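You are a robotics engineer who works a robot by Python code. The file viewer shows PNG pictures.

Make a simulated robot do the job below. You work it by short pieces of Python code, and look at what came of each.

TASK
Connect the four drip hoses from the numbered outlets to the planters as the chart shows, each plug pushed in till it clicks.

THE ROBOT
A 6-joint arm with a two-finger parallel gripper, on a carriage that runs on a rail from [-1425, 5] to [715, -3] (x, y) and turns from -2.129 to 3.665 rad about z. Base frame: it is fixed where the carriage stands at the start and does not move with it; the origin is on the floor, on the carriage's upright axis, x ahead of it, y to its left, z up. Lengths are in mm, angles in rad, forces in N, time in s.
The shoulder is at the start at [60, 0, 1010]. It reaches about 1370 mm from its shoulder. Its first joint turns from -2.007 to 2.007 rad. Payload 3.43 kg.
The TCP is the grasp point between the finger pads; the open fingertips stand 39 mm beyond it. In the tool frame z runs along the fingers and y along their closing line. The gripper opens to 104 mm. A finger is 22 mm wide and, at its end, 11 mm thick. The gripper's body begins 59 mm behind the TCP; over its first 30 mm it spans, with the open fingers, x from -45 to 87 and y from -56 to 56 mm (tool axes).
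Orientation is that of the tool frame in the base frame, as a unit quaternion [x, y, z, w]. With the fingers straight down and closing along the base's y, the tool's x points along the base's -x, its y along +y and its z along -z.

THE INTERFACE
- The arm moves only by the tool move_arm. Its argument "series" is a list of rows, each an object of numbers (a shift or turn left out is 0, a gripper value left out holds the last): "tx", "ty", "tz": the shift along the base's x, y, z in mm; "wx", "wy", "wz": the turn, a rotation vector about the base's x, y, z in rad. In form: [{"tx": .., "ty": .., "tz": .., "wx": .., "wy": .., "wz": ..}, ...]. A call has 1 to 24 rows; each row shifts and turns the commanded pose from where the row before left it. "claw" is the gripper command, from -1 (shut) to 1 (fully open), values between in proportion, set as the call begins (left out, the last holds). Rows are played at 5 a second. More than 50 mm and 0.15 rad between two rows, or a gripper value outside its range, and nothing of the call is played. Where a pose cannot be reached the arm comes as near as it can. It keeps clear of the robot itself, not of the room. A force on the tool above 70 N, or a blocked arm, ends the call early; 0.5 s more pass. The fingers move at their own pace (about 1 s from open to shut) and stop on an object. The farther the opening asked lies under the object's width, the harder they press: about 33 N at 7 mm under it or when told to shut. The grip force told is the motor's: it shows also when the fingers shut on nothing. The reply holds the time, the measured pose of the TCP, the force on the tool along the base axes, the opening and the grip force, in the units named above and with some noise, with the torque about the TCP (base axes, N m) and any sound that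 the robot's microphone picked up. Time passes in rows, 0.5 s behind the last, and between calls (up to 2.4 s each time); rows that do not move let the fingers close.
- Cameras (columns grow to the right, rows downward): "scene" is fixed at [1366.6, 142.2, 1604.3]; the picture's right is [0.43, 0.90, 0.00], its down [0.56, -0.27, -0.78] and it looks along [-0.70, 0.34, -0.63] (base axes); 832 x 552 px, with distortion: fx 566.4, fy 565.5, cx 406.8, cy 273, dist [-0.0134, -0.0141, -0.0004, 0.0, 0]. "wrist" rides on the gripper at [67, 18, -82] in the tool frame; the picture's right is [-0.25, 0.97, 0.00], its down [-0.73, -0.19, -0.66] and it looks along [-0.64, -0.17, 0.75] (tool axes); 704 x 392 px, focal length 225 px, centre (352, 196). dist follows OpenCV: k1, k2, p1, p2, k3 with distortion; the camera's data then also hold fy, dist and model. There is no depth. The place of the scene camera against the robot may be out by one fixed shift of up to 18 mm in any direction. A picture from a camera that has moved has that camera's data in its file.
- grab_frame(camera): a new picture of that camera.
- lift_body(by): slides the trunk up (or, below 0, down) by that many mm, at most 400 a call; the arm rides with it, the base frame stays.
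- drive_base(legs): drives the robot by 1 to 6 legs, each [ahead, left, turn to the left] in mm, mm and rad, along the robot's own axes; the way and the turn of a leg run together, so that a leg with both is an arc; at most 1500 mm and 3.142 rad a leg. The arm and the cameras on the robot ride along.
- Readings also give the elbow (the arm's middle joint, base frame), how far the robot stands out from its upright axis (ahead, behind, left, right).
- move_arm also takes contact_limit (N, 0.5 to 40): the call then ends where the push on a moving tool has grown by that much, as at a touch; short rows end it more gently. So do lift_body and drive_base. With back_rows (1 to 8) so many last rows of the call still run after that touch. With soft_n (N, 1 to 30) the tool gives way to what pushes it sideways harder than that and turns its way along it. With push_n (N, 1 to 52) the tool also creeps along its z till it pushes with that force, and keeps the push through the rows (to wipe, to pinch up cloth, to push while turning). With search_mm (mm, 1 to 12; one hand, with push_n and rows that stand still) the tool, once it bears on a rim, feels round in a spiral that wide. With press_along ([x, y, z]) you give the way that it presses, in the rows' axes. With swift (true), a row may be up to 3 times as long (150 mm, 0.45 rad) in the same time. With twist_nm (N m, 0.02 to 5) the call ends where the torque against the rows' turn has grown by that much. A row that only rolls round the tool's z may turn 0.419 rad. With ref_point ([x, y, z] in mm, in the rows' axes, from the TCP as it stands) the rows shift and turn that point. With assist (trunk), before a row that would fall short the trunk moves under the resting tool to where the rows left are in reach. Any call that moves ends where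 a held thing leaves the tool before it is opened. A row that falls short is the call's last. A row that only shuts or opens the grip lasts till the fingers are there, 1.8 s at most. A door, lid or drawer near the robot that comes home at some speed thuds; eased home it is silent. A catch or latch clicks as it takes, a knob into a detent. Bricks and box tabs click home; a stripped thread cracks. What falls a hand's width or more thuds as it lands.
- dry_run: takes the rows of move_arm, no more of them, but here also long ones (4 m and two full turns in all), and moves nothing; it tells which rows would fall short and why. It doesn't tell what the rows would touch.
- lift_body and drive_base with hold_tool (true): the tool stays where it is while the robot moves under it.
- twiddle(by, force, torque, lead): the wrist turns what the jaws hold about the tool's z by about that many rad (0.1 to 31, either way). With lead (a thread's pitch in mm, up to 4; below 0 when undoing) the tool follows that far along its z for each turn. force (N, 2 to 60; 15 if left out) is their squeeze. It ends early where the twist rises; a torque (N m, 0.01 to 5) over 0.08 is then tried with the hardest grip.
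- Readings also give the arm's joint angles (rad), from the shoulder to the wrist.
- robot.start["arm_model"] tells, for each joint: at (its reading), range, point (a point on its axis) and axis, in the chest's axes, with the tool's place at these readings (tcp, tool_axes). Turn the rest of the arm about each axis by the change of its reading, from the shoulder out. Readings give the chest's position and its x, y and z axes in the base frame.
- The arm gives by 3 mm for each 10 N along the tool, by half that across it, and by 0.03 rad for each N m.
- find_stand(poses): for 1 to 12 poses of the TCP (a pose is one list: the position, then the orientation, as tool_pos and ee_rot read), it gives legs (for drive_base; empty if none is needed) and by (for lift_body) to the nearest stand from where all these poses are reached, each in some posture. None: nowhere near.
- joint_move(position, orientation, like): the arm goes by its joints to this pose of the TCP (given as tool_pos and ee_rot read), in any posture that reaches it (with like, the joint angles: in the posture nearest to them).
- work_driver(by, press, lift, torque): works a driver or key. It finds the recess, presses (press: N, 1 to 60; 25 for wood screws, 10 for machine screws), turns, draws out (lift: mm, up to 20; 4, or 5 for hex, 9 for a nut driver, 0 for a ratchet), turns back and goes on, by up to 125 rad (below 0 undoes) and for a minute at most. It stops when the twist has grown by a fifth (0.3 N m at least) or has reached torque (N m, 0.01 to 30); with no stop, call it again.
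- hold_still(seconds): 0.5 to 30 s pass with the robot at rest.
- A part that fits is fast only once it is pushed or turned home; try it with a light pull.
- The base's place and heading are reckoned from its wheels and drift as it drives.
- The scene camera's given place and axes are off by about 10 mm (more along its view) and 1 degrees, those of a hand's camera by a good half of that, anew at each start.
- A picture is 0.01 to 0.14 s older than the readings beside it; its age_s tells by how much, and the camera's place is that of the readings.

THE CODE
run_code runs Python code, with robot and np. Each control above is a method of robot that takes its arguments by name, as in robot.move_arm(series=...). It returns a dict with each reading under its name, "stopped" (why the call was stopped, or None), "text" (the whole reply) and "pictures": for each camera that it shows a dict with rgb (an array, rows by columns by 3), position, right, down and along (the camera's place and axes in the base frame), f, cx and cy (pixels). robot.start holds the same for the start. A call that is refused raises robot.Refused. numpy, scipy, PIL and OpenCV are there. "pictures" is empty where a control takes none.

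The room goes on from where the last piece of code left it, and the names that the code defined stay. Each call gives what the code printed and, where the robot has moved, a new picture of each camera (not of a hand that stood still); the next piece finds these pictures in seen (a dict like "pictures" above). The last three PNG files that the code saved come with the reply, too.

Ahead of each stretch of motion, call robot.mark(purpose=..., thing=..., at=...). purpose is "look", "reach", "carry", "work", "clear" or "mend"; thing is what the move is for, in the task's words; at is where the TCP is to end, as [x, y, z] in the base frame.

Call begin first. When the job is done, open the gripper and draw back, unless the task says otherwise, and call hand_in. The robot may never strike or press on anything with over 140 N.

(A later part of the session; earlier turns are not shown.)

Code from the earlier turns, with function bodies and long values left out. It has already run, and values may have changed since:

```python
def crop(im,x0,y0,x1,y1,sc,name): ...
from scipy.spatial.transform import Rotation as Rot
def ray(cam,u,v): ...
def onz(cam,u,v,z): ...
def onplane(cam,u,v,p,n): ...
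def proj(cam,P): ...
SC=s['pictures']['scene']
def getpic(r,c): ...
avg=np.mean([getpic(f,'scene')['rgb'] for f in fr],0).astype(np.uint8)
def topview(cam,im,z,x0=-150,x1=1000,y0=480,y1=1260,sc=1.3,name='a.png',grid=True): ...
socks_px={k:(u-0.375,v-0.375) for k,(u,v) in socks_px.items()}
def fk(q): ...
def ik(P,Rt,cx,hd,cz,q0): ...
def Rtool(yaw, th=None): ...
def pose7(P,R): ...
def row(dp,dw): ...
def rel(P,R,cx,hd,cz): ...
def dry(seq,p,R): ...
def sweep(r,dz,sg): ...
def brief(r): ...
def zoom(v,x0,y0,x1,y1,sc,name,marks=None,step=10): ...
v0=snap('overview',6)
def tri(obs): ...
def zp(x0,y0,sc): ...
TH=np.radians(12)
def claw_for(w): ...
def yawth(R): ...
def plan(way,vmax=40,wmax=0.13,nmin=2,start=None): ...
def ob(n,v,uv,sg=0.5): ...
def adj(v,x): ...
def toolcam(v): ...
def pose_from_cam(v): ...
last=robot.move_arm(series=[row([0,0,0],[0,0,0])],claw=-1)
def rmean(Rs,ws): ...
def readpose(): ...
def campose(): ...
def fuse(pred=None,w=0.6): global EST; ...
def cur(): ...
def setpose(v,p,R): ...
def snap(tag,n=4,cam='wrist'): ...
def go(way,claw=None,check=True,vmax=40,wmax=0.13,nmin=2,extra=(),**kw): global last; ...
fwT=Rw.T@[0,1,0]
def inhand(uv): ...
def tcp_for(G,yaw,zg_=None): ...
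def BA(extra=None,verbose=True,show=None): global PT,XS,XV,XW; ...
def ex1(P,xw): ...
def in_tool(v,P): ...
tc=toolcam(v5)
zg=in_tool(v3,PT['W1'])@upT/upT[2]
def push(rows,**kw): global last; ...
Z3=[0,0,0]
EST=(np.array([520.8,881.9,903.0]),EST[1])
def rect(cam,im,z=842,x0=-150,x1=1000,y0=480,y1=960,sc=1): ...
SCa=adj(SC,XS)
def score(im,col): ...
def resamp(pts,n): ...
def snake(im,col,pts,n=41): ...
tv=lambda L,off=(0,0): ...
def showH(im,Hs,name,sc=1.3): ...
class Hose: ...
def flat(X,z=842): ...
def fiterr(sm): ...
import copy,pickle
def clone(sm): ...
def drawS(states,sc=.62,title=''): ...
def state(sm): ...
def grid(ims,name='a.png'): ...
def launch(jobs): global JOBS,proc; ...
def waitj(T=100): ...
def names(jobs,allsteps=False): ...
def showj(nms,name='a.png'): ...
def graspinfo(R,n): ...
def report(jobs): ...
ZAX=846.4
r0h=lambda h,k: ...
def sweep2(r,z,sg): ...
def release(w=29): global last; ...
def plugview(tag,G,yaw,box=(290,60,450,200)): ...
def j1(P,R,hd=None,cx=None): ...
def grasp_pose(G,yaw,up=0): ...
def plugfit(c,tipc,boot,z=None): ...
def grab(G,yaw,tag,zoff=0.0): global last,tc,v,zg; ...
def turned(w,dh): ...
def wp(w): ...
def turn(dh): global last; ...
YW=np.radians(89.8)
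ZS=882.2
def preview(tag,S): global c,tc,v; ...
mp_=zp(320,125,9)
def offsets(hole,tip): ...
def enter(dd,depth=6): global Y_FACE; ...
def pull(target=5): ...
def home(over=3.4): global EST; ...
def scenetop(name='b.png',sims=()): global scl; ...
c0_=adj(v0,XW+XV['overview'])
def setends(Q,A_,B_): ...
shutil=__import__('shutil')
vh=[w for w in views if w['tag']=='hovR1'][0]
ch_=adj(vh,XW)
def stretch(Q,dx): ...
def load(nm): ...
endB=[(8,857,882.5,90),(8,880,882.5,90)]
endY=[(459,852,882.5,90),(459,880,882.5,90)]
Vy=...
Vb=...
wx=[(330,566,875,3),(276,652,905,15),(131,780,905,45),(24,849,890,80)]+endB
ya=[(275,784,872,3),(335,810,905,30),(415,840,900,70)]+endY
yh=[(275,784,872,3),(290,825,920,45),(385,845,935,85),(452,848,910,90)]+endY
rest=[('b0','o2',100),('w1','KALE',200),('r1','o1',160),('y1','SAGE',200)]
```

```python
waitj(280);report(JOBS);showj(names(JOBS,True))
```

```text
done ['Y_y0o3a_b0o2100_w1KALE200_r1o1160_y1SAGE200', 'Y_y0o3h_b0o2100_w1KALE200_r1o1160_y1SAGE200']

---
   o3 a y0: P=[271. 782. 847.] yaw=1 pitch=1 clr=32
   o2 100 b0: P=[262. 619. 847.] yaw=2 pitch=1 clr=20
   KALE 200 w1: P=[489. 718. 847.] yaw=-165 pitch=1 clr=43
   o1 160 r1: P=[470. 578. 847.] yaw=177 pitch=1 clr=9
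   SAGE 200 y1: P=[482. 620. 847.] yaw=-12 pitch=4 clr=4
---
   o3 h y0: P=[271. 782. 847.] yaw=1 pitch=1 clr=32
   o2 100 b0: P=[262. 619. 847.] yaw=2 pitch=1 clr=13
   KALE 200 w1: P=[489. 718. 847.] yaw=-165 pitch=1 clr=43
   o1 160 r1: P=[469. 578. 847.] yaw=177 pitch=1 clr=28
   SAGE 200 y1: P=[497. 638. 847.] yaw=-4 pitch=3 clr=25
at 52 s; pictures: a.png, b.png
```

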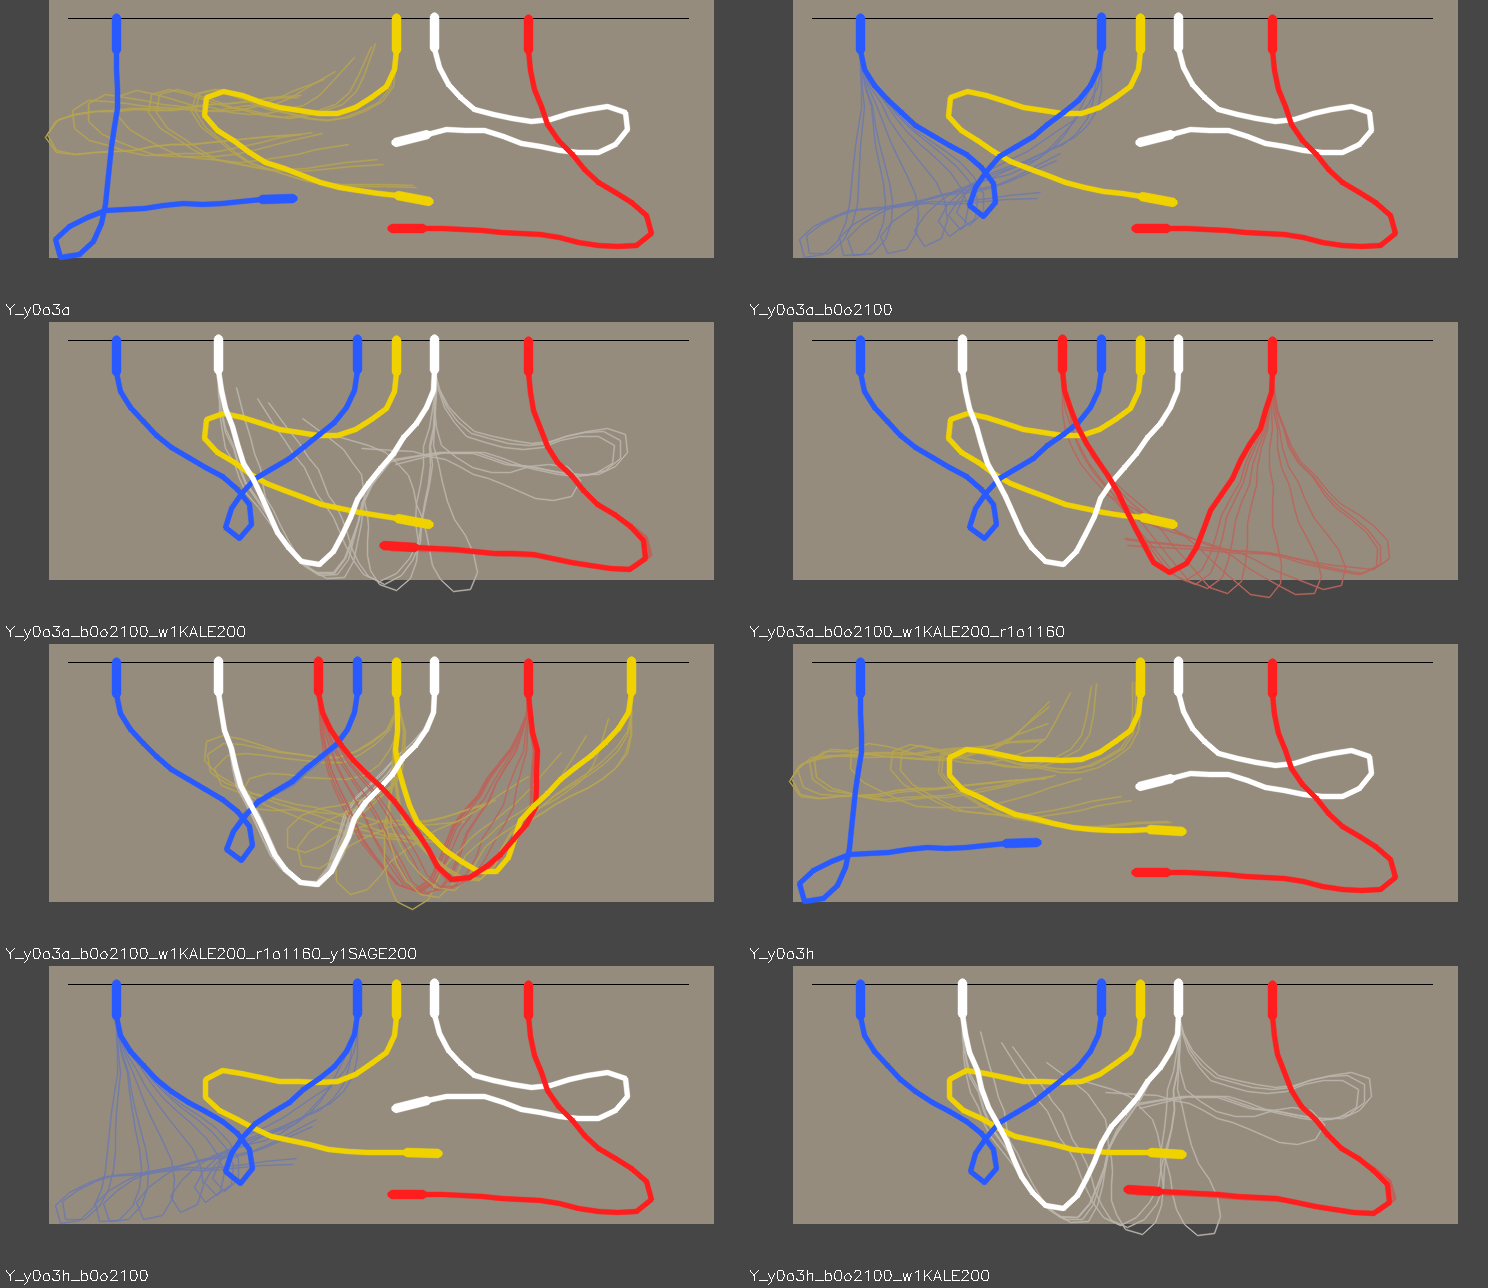

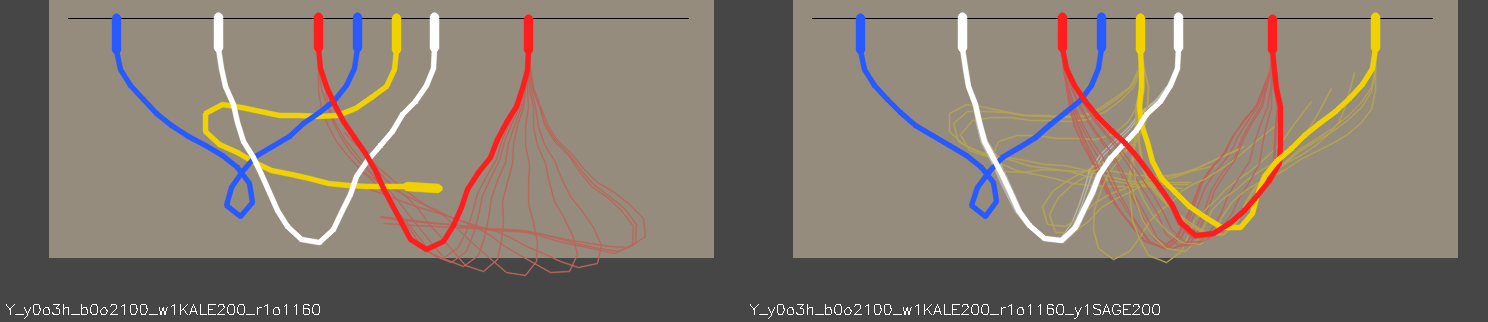

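```python
def preturn(PR,dh):
    ch=np.array([*last['chest position'][:2],0]);Rz=Rot.from_rotvec([0,0,-dh]).as_matrix()
    return ch+Rz@(PR[0]-ch),Rz@PR[1]
yaw=np.radians(1.0);G=np.array([326.,565.2,ZAX]);dh=1.865-1.367
p,R=cur();hov=preturn(grasp_pose(G,yaw,62),dh)
way=[(p-R[:,2]*34,R),(np.array([660,790,965.]),Rtool(np.radians(62))),hov]
print(hov[0],[j1(*w) for w in way],robot.dry_run(series=plan(way))['text'])
robot.mark(purpose='clear',thing='red hose plug',at=[float(x) for x in way[0][0]])
release()
robot.mark(purpose='reach',thing='blue hose plug',at=[float(x) for x in grasp_pose(G,yaw)[0]])
if go(way):
    turn(dh)
    v,c,m=plugview('hovB2',G,yaw,(290,30,450,170));print(EST[0])
```

```text
[598.9 522.2 929.8] [0.152, 0.143, 0.135] every row is in reach
{'time_s': 53.5, 'stopped': None, 'tool_pos': [672.9, 875.4, 903.7], 'ee_rot': [-0.701, 0.705, 0.074, 0.078], 'contact_force': [0.6, 0.0, -0.1], 'width': 29.3, 'grip_force': 0.1, 'joint angles': [0.148, 0.52, 0.0, 1.464, 0.084, 0.953, -0.387], 'robot x, y, heading': [373.9, -0.7, 1.367], 'chest position': [375.6, -2.0, 681.7]}
   ['mean force: [0.47, -0.13, -0.33]', 'moment: [-0.01, 0.03, 0.01]', "joints allow a turn about the tool's z of: [3.316, -2.618]"]
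{'time_s': 57.5, 'stopped': None, 'tool_pos': [598.1, 522.6, 931.5], 'ee_rot': [0.235, 0.967, -0.023, 0.101], 'contact_force': [0.0, -0.2, -0.1], 'width': 29.3, 'grip_force': 0.0, 'joint angles': [0.14, 0.093, 0.0, 2.08, -0.243, 1.009, 1.838], 'robot x, y, heading': [373.9, -0.7, 1.367], 'chest position': [375.6, -2.0, 681.7]}
   ['moment: [0.0, 0.0, 0.01]', "joints allow a turn about the tool's z of: [1.047, -4.712]"]
   rows 18 est-target [-0.1  0.1  1. ] [2. 1. 2.] mrad
{'time_s': 59.4, 'stopped': None, 'tool_pos': [318.3, 565.7, 931.3], 'ee_rot': [-0.013, 0.995, 0.002, 0.103], 'contact_force': [-0.1, 0.1, 0.1], 'width': 29.3, 'grip_force': 0.0, 'joint angles': [0.14, 0.093, 0.0, 2.08, -0.243, 1.007, 1.84], 'robot x, y, heading': [372.5, -1.6, 1.87], 'chest position': [375.6, -2.1, 681.7]}
   ['moment: [0.0, -0.04, 0.02]']
[317.7 565.9 931.3]
at 59 s; pictures: scene, wrist, a.png
```

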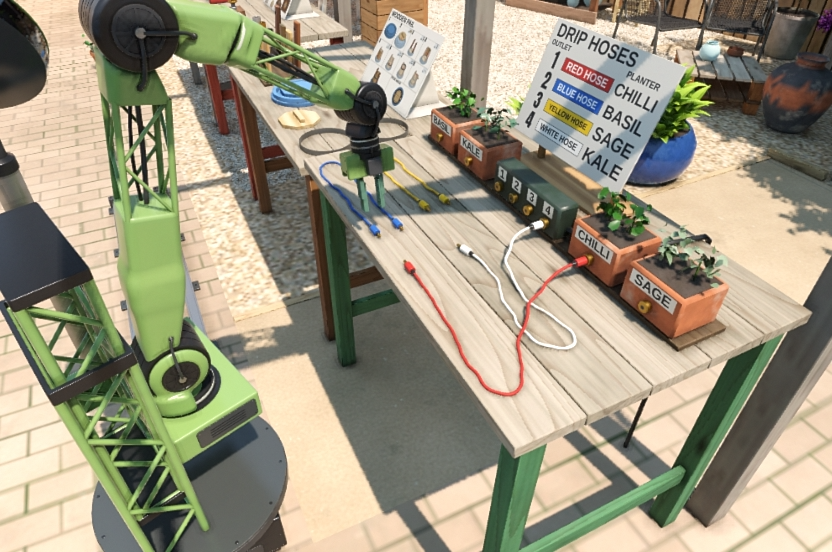

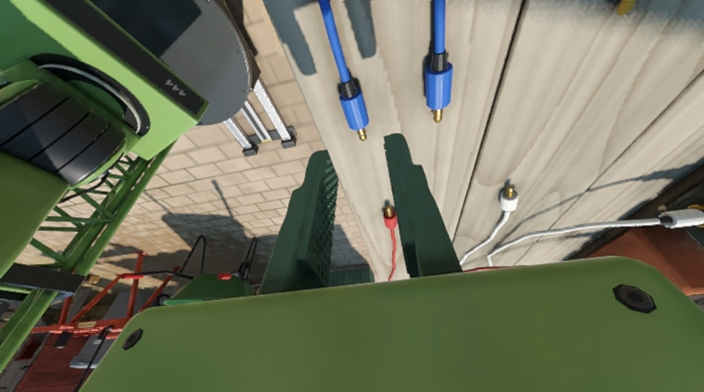

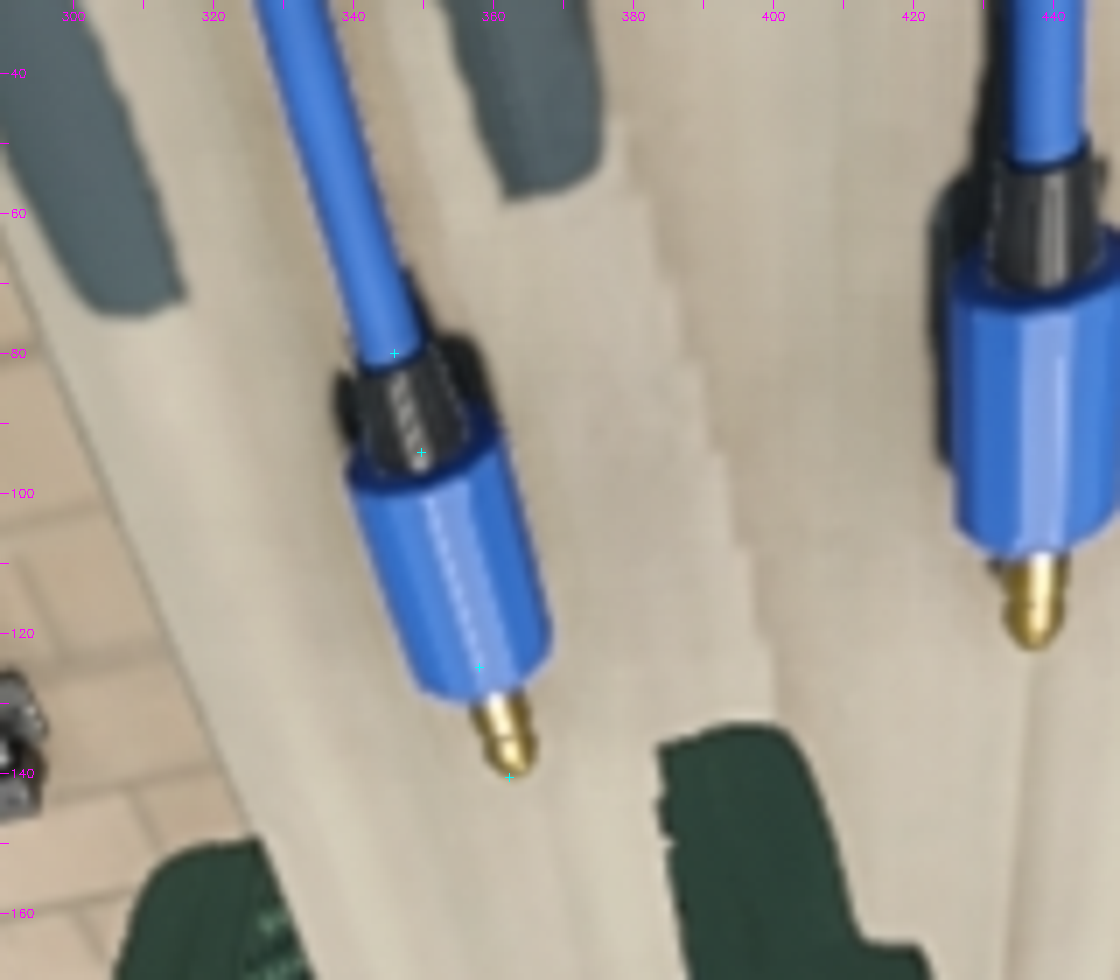

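```python
G,yaw=plugfit(c,m(510,750),m(390,355))
print('B1',plugfit(c,m(1034,622),m(1047,158)))
def grab(G,yaw,tag,zoff=0.0,vmax=20):
    global last,zg,v,tc
    P,R=grasp_pose(G,yaw,zoff)
    if not go([(P+[0,0,12],R),(P,R)],vmax=vmax): return
    print('TCP z',EST[0][2])
    if last['stopped'] or last['contact_force'][2]>4: print('contact!');v=snap(tag);zoom(v,290,100,450,230,7,'a.png');return
    last=robot.move_arm(series=[row(Z3,Z3)],claw=-1);brief(last);fuse(cur(),0.9)
    zg=(EST[0][2]-G[2])/np.cos(TH);v=snap(tag);tc=toolcam(v);print('zg',zg)
    zoom(v,320,125,410,245,9,'a.png',marks=[proj(tc,np.array([0,0,zg])+fwT*t) for t in (28,-20.7)])
grab(G,yaw,'heldB2',zoff=-0.3)
```

```text
plug G [325.8 565.3 846.4] yaw 2.6 L 48.1
plug G [323.5 625.2 846.4] yaw 2.5 L 48.2
B1 (array([323.5, 625.2, 846.4]), np.float64(0.043020446637468256))
{'time_s': 60.9, 'stopped': None, 'tool_pos': [322.6, 564.9, 867.2], 'ee_rot': [-0.021, 0.994, 0.002, 0.103], 'contact_force': [-0.2, -0.7, -0.2], 'width': 29.3, 'grip_force': 0.1, 'joint angles': [0.147, 0.143, 0.0, 2.178, -0.272, 0.86, 1.862], 'robot x, y, heading': [372.5, -1.5, 1.872], 'chest position': [375.6, -2.0, 681.7]}
   ['moment: [0.02, -0.01, 0.01]', "joints allow a turn about the tool's z of: [1.047, -4.887]"]
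   rows 5 est-target [ 0.3 -0.   0.2] [ 1.  1. -1.] mrad
TCP z 867.7518300747777
{'time_s': 61.7, 'stopped': None, 'tool_pos': [322.6, 564.9, 867.3], 'ee_rot': [-0.023, 0.994, 0.002, 0.105], 'contact_force': [-0.3, 0.2, -0.4], 'width': 16.8, 'grip_force': 33.3, 'joint angles': [0.143, 0.143, 0.0, 2.176, -0.278, 0.864, 1.868], 'robot x, y, heading': [372.5, -1.5, 1.872], 'chest position': [375.6, -2.0, 681.7]}
   ['mean force: [0.38, 0.01, 0.0]', 'moment: [-0.03, 0.02, -0.02]', "joints allow a turn about the tool's z of: [1.047, -4.887]"]
zg 21.810327455673477
at 62 s; pictures: scene, wrist, a.png
```

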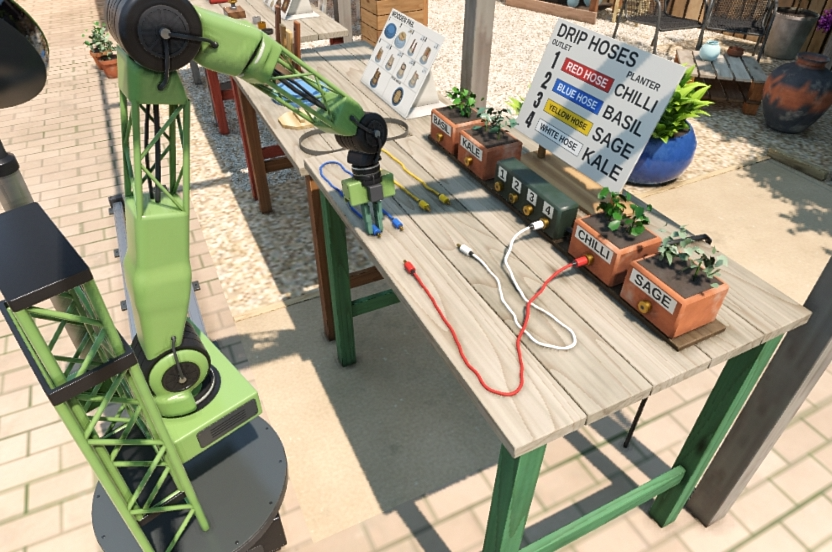

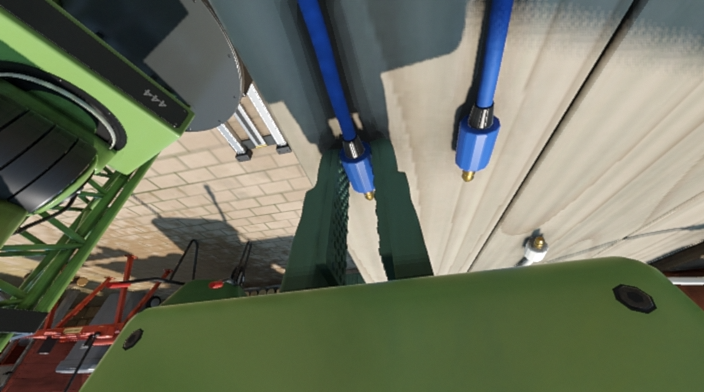

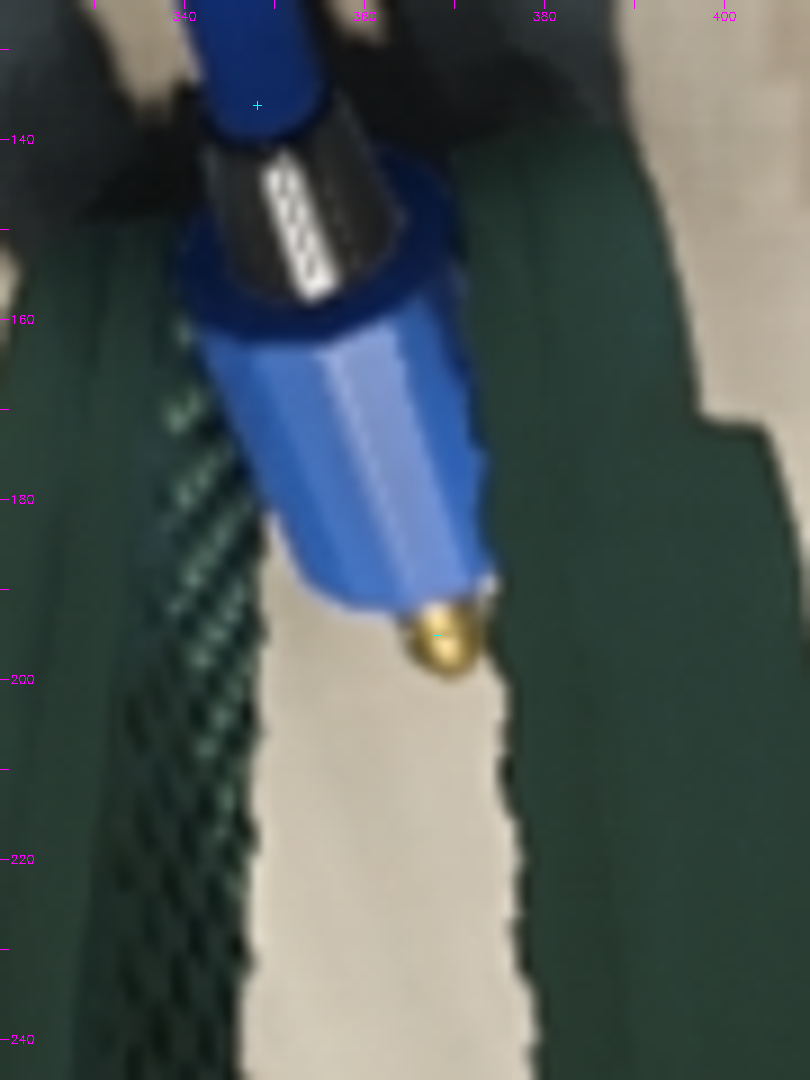

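```python
print(inhand(mp_(443,640)))
zoom(v0,590,160,670,220,10,'a.png');zoom(vh,180,280,230,315,16,'b.png');zoom(SC|{'rgb':avg},425,125,480,175,16,'c.png')
for k in ('BASIL','KALE'): print(k,onz(SCa,*socks_px[k],ZS),onplane(SCa,*socks_px[k],[0,898.8,0],[0,1,0]))
```

```text
(array([-28. ,   0.3,  27.8]), array([-0.3, 28.7,  0. ]))
BASIL [ 19.5 901.8 882.2] [ 24.9 898.8 885.1]
KALE [183.6 899.4 882.2] [184.5 898.8 882.8]
at 62 s; pictures: a.png, b.png, c.png
```

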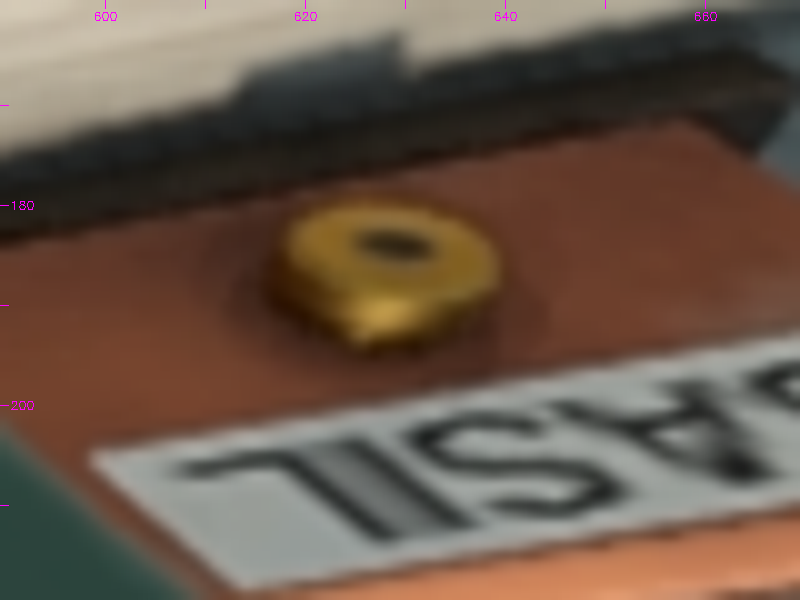

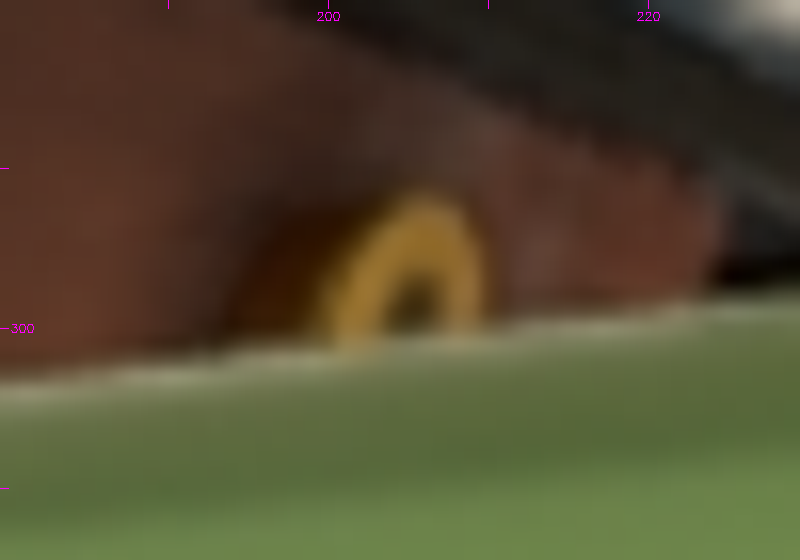

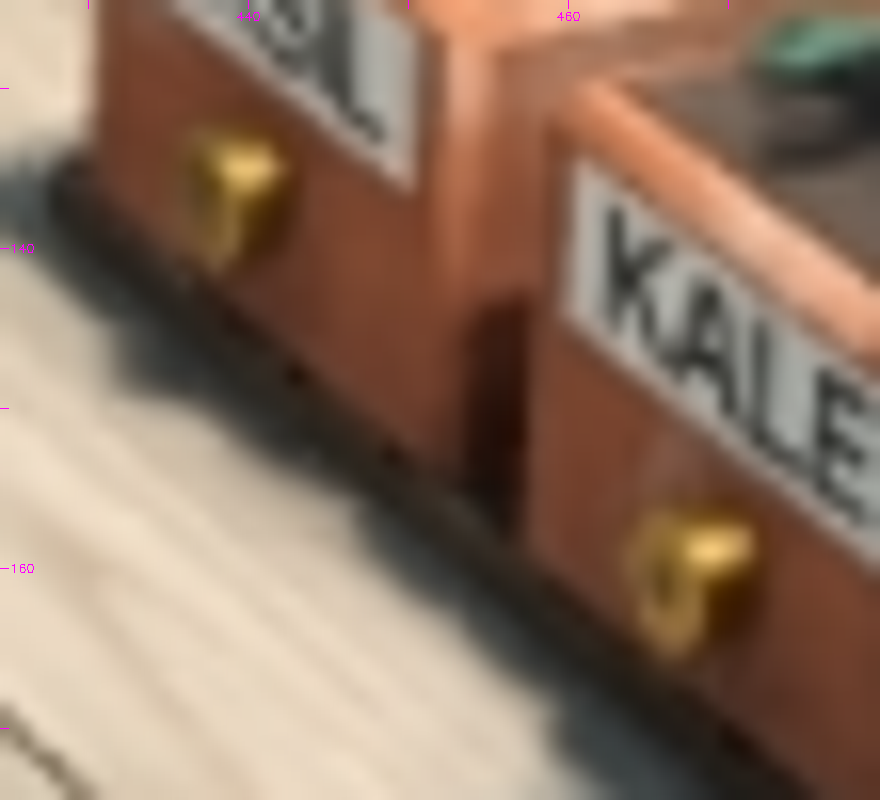

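```python
print(onz(c0_,*zp(590,160,10)(393,245),ZS),onplane(ch_,*zp(180,280,16)(412,312),[0,898.7,0],[0,1,0]))
TIP=31.9;S=np.array([16.1,899.3,ZS])
robot.mark(purpose='carry',thing='blue hose plug to BASIL',at=[16.1,879.5,903.5])
way=[wp(w) for w in [(326,566,875,3),(276,652,907,15),(135,780,907,45),(30,843,890,80)]]+[tcp_for(S-[3.5,TIP+13,0],YW)]
print([j1(*w) for w in way])
if go(way): preview('preB',S)
```

```text
[ 15.9 900.5 882.2] [182.1 898.7 878.8]
[0.143, 0.083, -0.056, -0.126, -0.13]
{'time_s': 65.4, 'stopped': None, 'tool_pos': [13.1, 850.4, 904.5], 'ee_rot': [-0.702, 0.705, 0.073, 0.075], 'contact_force': [1.1, -0.6, -0.1], 'width': 16.8, 'grip_force': 33.1, 'joint angles': [-0.133, 0.522, 0.0, 1.461, -0.112, 0.97, 0.49], 'robot x, y, heading': [372.5, -1.5, 1.872], 'chest position': [375.6, -2.1, 681.7]}
   ['moment: [0.02, 0.02, -0.03]', "joints allow a turn about the tool's z of: [2.443, -3.491]"]
   rows 16 est-target [-0.1 -0.   0.3] [-0. -1. -0.] mrad
at 65 s; pictures: scene, wrist, a.png
```

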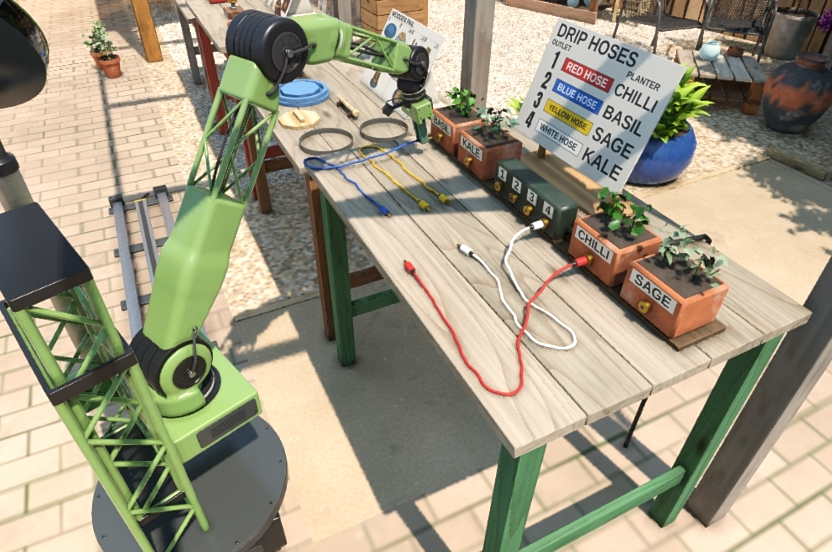

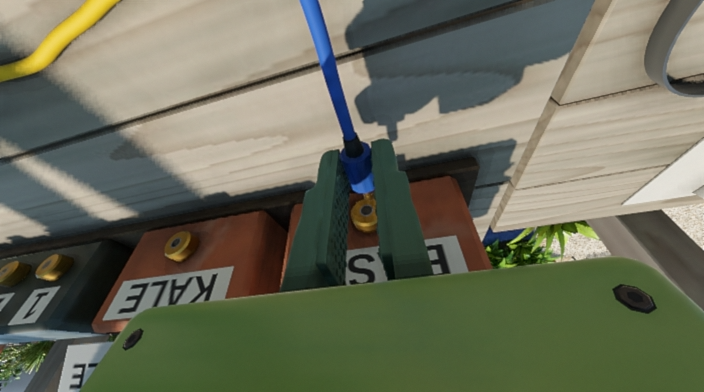

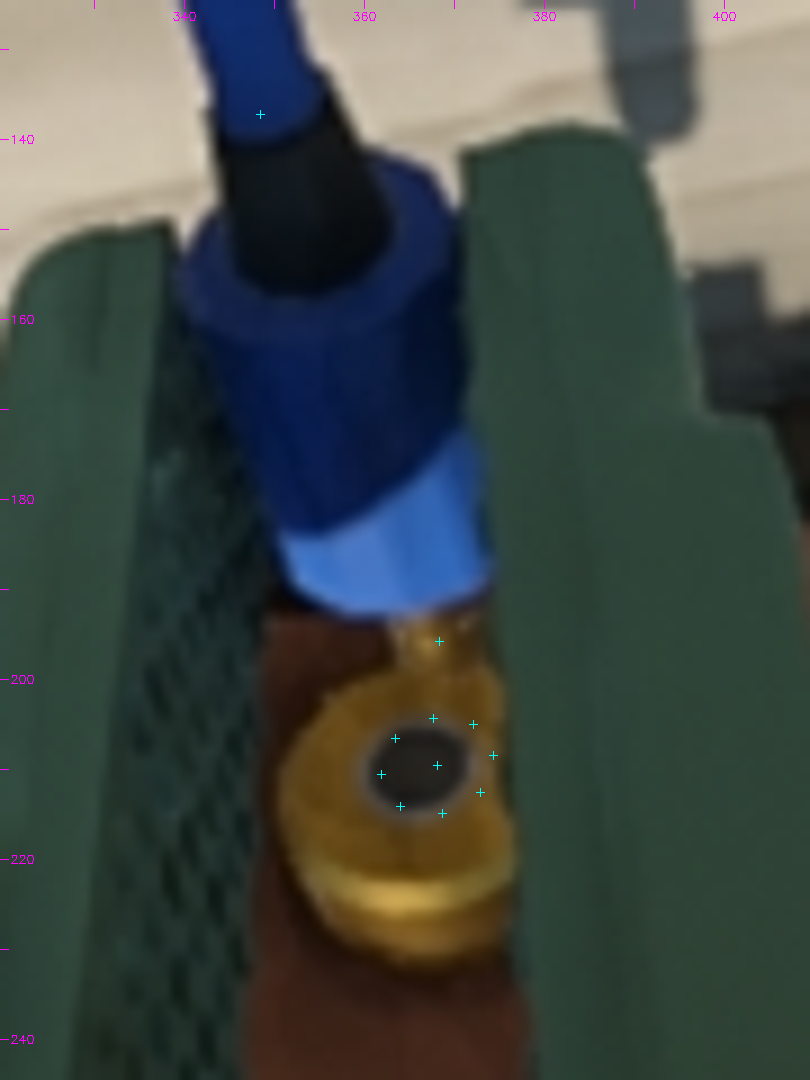

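```python
def enter(dd,depth=7):
    global Y_FACE
    Y_FACE=cur()[0][1]+dd[1]
    n=5;lead=dd[1]+depth-2*n
    push([row([dd[0]*.6,lead/2,dd[2]*.6],Z3),row([dd[0]*.4,lead/2,dd[2]*.4],Z3)]+[row([0,2,0],Z3)]*n,contact_limit=11)
dd=offsets(mp_(418,767),mp_(441,642))
robot.mark(purpose='work',thing='blue hose plug into BASIL',at=[float(x) for x in cur()[0]+dd+[0,16.5,0]])
enter(dd)
v=snap('inB');zoom(v,320,125,410,245,9,'a.png')
```

```text
hole [ 17.6 899.2 882.2] tip centre [ 12.5 883.2 882.5] shift [ 5.1 12.7 -0.3]
{'time_s': 67.3, 'stopped': None, 'tool_pos': [18.8, 868.5, 903.5], 'ee_rot': [-0.703, 0.704, 0.074, 0.075], 'contact_force': [-2.2, -2.2, 0.9], 'width': 16.8, 'grip_force': 33.2, 'joint angles': [-0.117, 0.545, 0.0, 1.421, -0.103, 0.986, 0.468], 'robot x, y, heading': [372.5, -1.5, 1.872], 'chest position': [375.6, -2.1, 681.7]}
   ['moment: [-0.02, 0.03, 0.07]', "joints allow a turn about the tool's z of: [2.443, -3.491]"]
   est [ 17.8 869.3 903.6] moved [ 5.3 19.5 -0.2]
at 67 s; pictures: scene, wrist, a.png
```

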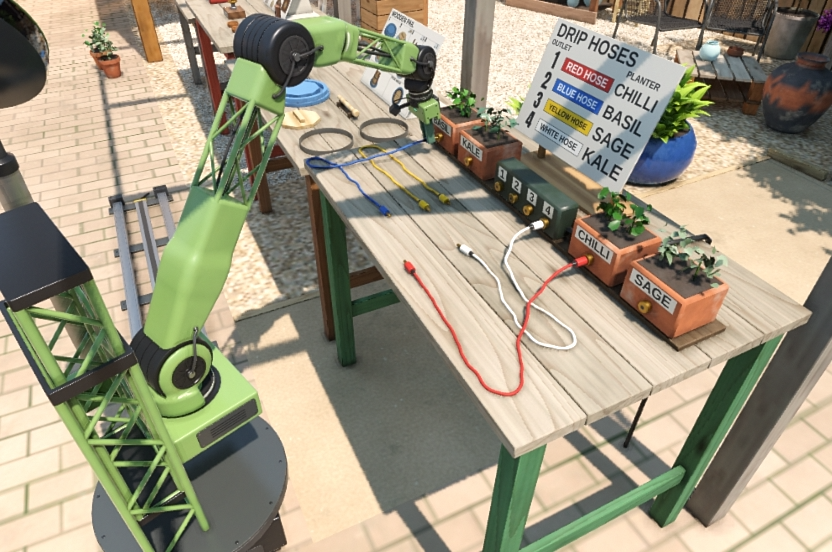

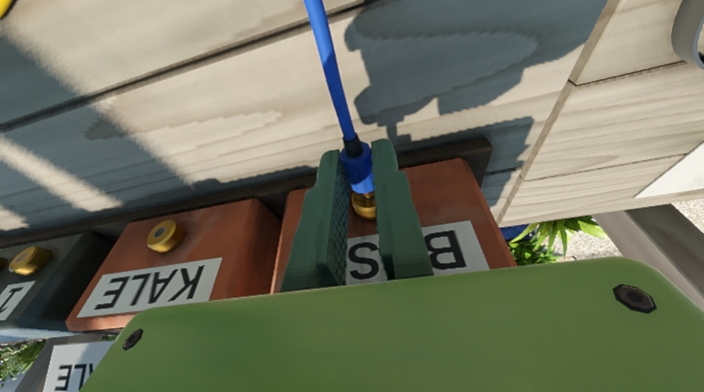

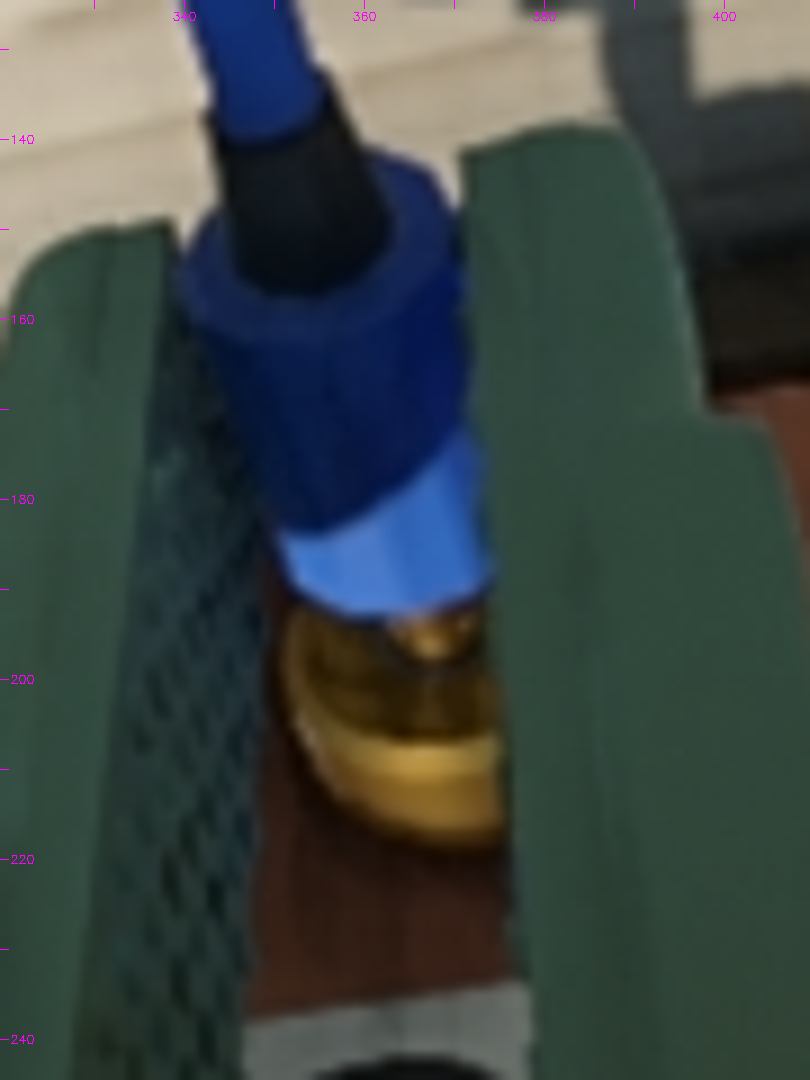

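```python
def pull(target=5):
    f=last['contact_force'][1];L=(target-f)/5.1
    push([row([0,-L/2,0],Z3)]*2+[row(Z3,Z3)]*2)
if home(3.2): pull()
v=snap('homeB');zoom(v,320,125,410,245,9,'a.png')
scenetop(sims=pickle.load(open('sim/Y.pkl','rb'))['fin'].values());
```

```text
{'time_s': 69.2, 'stopped': None, 'tool_pos': [18.1, 880.2, 903.1], 'ee_rot': [-0.702, 0.705, 0.069, 0.073], 'contact_force': [3.5, -13.7, -1.0], 'width': 16.8, 'grip_force': 32.9, 'joint angles': [-0.112, 0.564, 0.0, 1.382, -0.101, 1.014, 0.459], 'robot x, y, heading': [372.5, -1.5, 1.872], 'chest position': [375.7, -2.3, 681.7]}
   ['moment: [-0.23, -0.04, -0.06]', "joints allow a turn about the tool's z of: [2.443, -3.316]", 'heard: snap']
   est [ 17.6 881.4 903.7] moved [-0.3 12.1  0. ]
{'time_s': 70.0, 'stopped': None, 'tool_pos': [18.2, 880.0, 902.8], 'ee_rot': [-0.702, 0.704, 0.074, 0.076], 'contact_force': [0.5, 0.9, 2.0], 'width': 16.8, 'grip_force': 33.5, 'joint angles': [-0.112, 0.56, 0.0, 1.391, -0.103, 0.998, 0.461], 'robot x, y, heading': [372.5, -1.5, 1.872], 'chest position': [375.6, -2.1, 681.7]}
   ['mean force: [0.56, -0.38, 2.23]', 'moment: [0.03, 0.03, 0.01]', "joints allow a turn about the tool's z of: [2.443, -3.316]"]
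   est [ 17.6 879.5 903.6] moved [ 0.2 -3.1 -0.1]
at 70 s; pictures: scene, wrist, a.png, b.png
```

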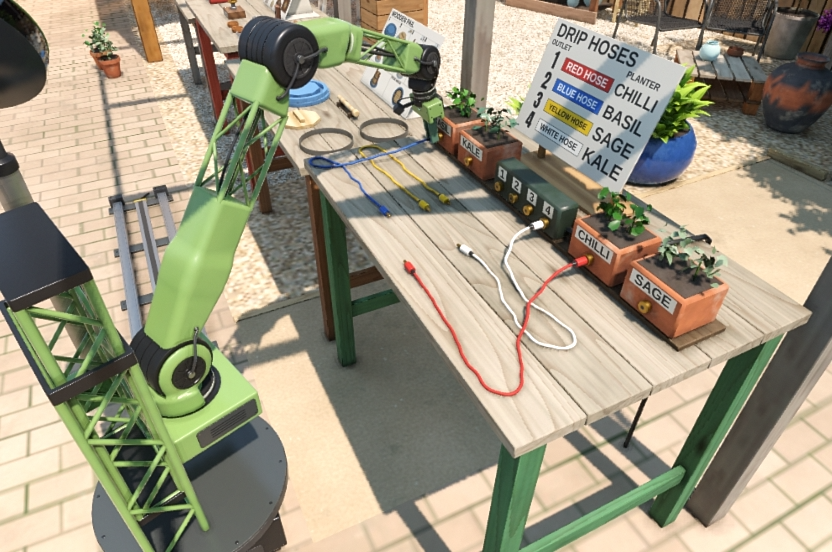

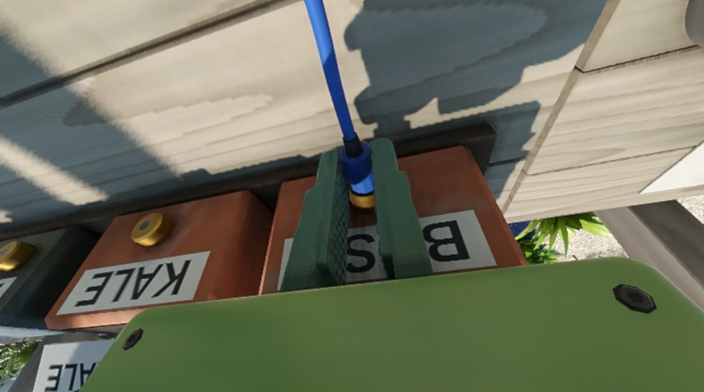

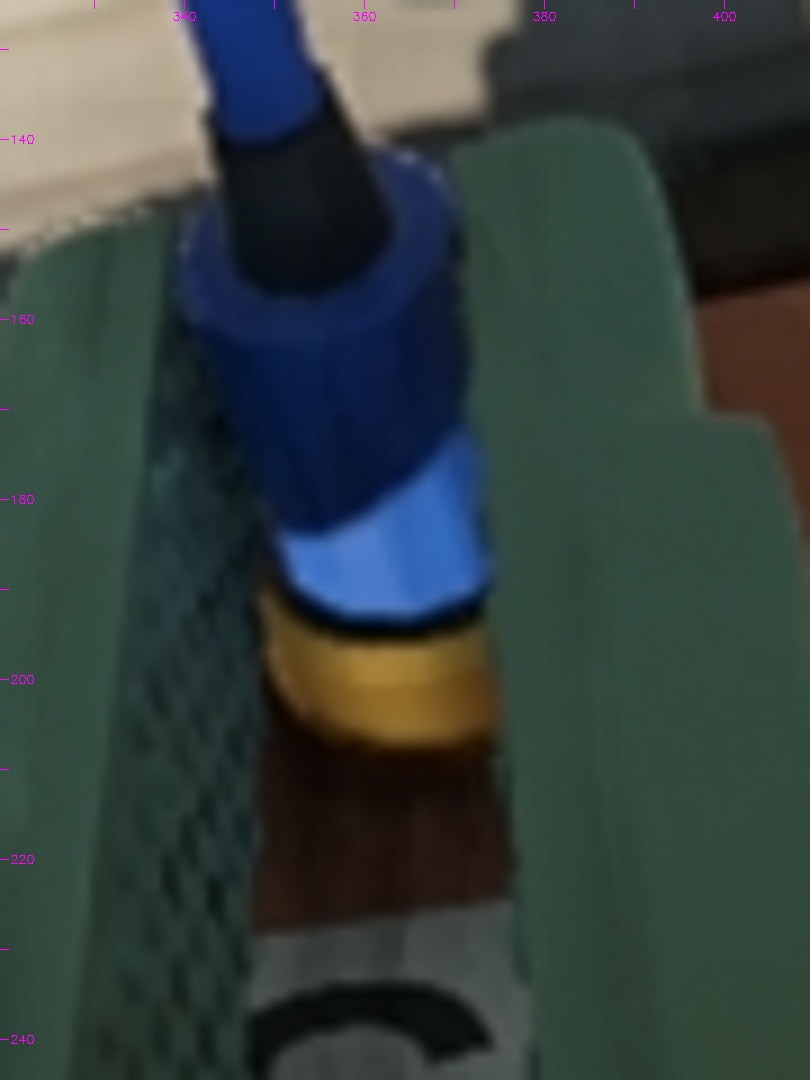

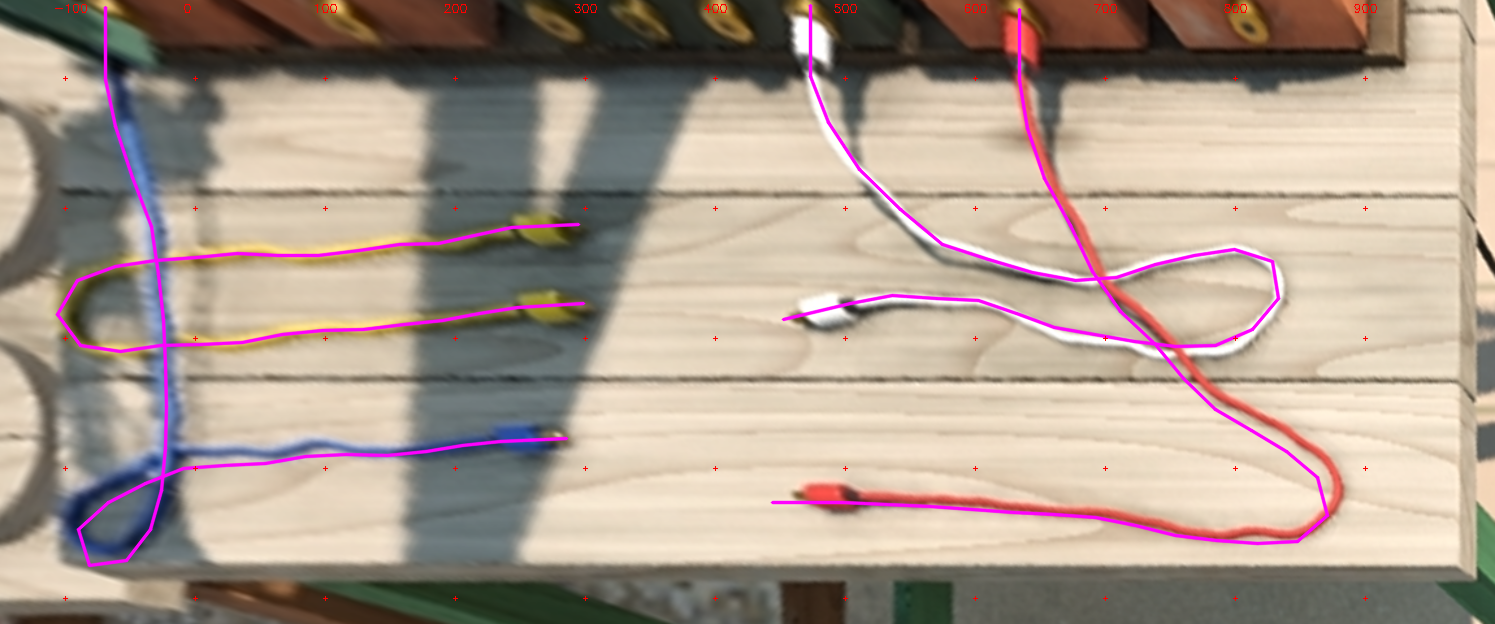

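```python
def pull(target=5):
    f=last['contact_force'][1];L=(target-f)/5.1+0.7
    push([row([0,-L/2,0],Z3)]*2+[row(Z3,Z3)]*2)
push([row([0,-1.1,0],Z3)]+[row(Z3,Z3)]*2)
if last['contact_force'][1]>2:
    yaw=np.radians(3.0);G=np.array([271.,781.,ZAX]);dh=1.62-1.872
    p,R=cur();hov=preturn(grasp_pose(G,yaw,62),dh)
    way=[(p-R[:,2]*34,R),(np.array([40,815,955.]),Rtool(np.radians(60))),hov]
    print(hov[0],[j1(*w) for w in way],robot.dry_run(series=plan(way))['text'])
    robot.mark(purpose='clear',thing='blue hose plug',at=[float(x) for x in way[0][0]])
    release()
    robot.mark(purpose='reach',thing='yellow hose plug',at=[float(x) for x in grasp_pose(G,yaw)[0]])
    if go(way):
        turn(dh)
        v,c,m=plugview('hovYA',G,yaw,(290,30,450,170));print(EST[0])
```

```text
{'time_s': 70.7, 'stopped': None, 'tool_pos': [18.3, 879.9, 902.7], 'ee_rot': [0.703, -0.703, -0.076, -0.076], 'contact_force': [-2.1, 6.3, 3.3], 'width': 16.8, 'grip_force': 33.2, 'joint angles': [-0.112, 0.559, 0.0, 1.396, -0.105, 0.991, 0.461], 'robot x, y, heading': [372.5, -1.5, 1.872], 'chest position': [375.6, -2.0, 681.7]}
   ['mean force: [-1.94, 6.4, 2.92]', 'moment: [0.22, 0.04, 0.05]', "joints allow a turn about the tool's z of: [2.443, -3.316]"]
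   est [ 17.8 878.9 903.5] moved [ 0.2 -0.6 -0.1]
[ 74.7 728.8 929.8] [-0.114, -0.14, -0.157] every row is in reach
{'time_s': 71.7, 'stopped': None, 'tool_pos': [18.3, 879.8, 902.6], 'ee_rot': [0.703, -0.703, -0.077, -0.077], 'contact_force': [-0.3, -0.9, 0.4], 'width': 29.5, 'grip_force': 0.4, 'joint angles': [-0.112, 0.559, 0.0, 1.396, -0.105, 0.991, 0.461], 'robot x, y, heading': [372.5, -1.5, 1.872], 'chest position': [375.6, -2.0, 681.7]}
   ['mean force: [0.15, 0.14, 0.14]', 'moment: [0.04, -0.01, 0.0]', "joints allow a turn about the tool's z of: [2.443, -3.316]"]
{'time_s': 74.6, 'stopped': None, 'tool_pos': [75.0, 728.9, 930.5], 'ee_rot': [-0.152, 0.983, 0.015, 0.104], 'contact_force': [0.0, -0.7, -0.8], 'width': 29.5, 'grip_force': 0.0, 'joint angles': [-0.157, 0.386, 0.0, 1.648, -0.229, 1.15, 1.82], 'robot x, y, heading': [372.5, -1.5, 1.872], 'chest position': [375.6, -2.0, 681.7]}
   ['moment: [0.01, -0.01, -0.02]', "joints allow a turn about the tool's z of: [1.047, -4.712]"]
   rows 12 est-target [0.1 0.  0.1] [-0. -0.  1.] mrad
{'time_s': 75.9, 'stopped': None, 'tool_pos': [264.5, 779.9, 930.8], 'ee_rot': [-0.027, 0.994, 0.003, 0.105], 'contact_force': [0.0, -0.8, 0.5], 'width': 29.5, 'grip_force': 0.1, 'joint angles': [-0.159, 0.386, 0.0, 1.646, -0.229, 1.154, 1.819], 'robot x, y, heading': [374.7, 0.2, 1.619], 'chest position': [375.6, -2.0, 681.7]}
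   ['moment: [0.01, 0.01, 0.02]']
[264.4 780.2 930.8]
at 76 s; pictures: scene, wrist, a.png
```

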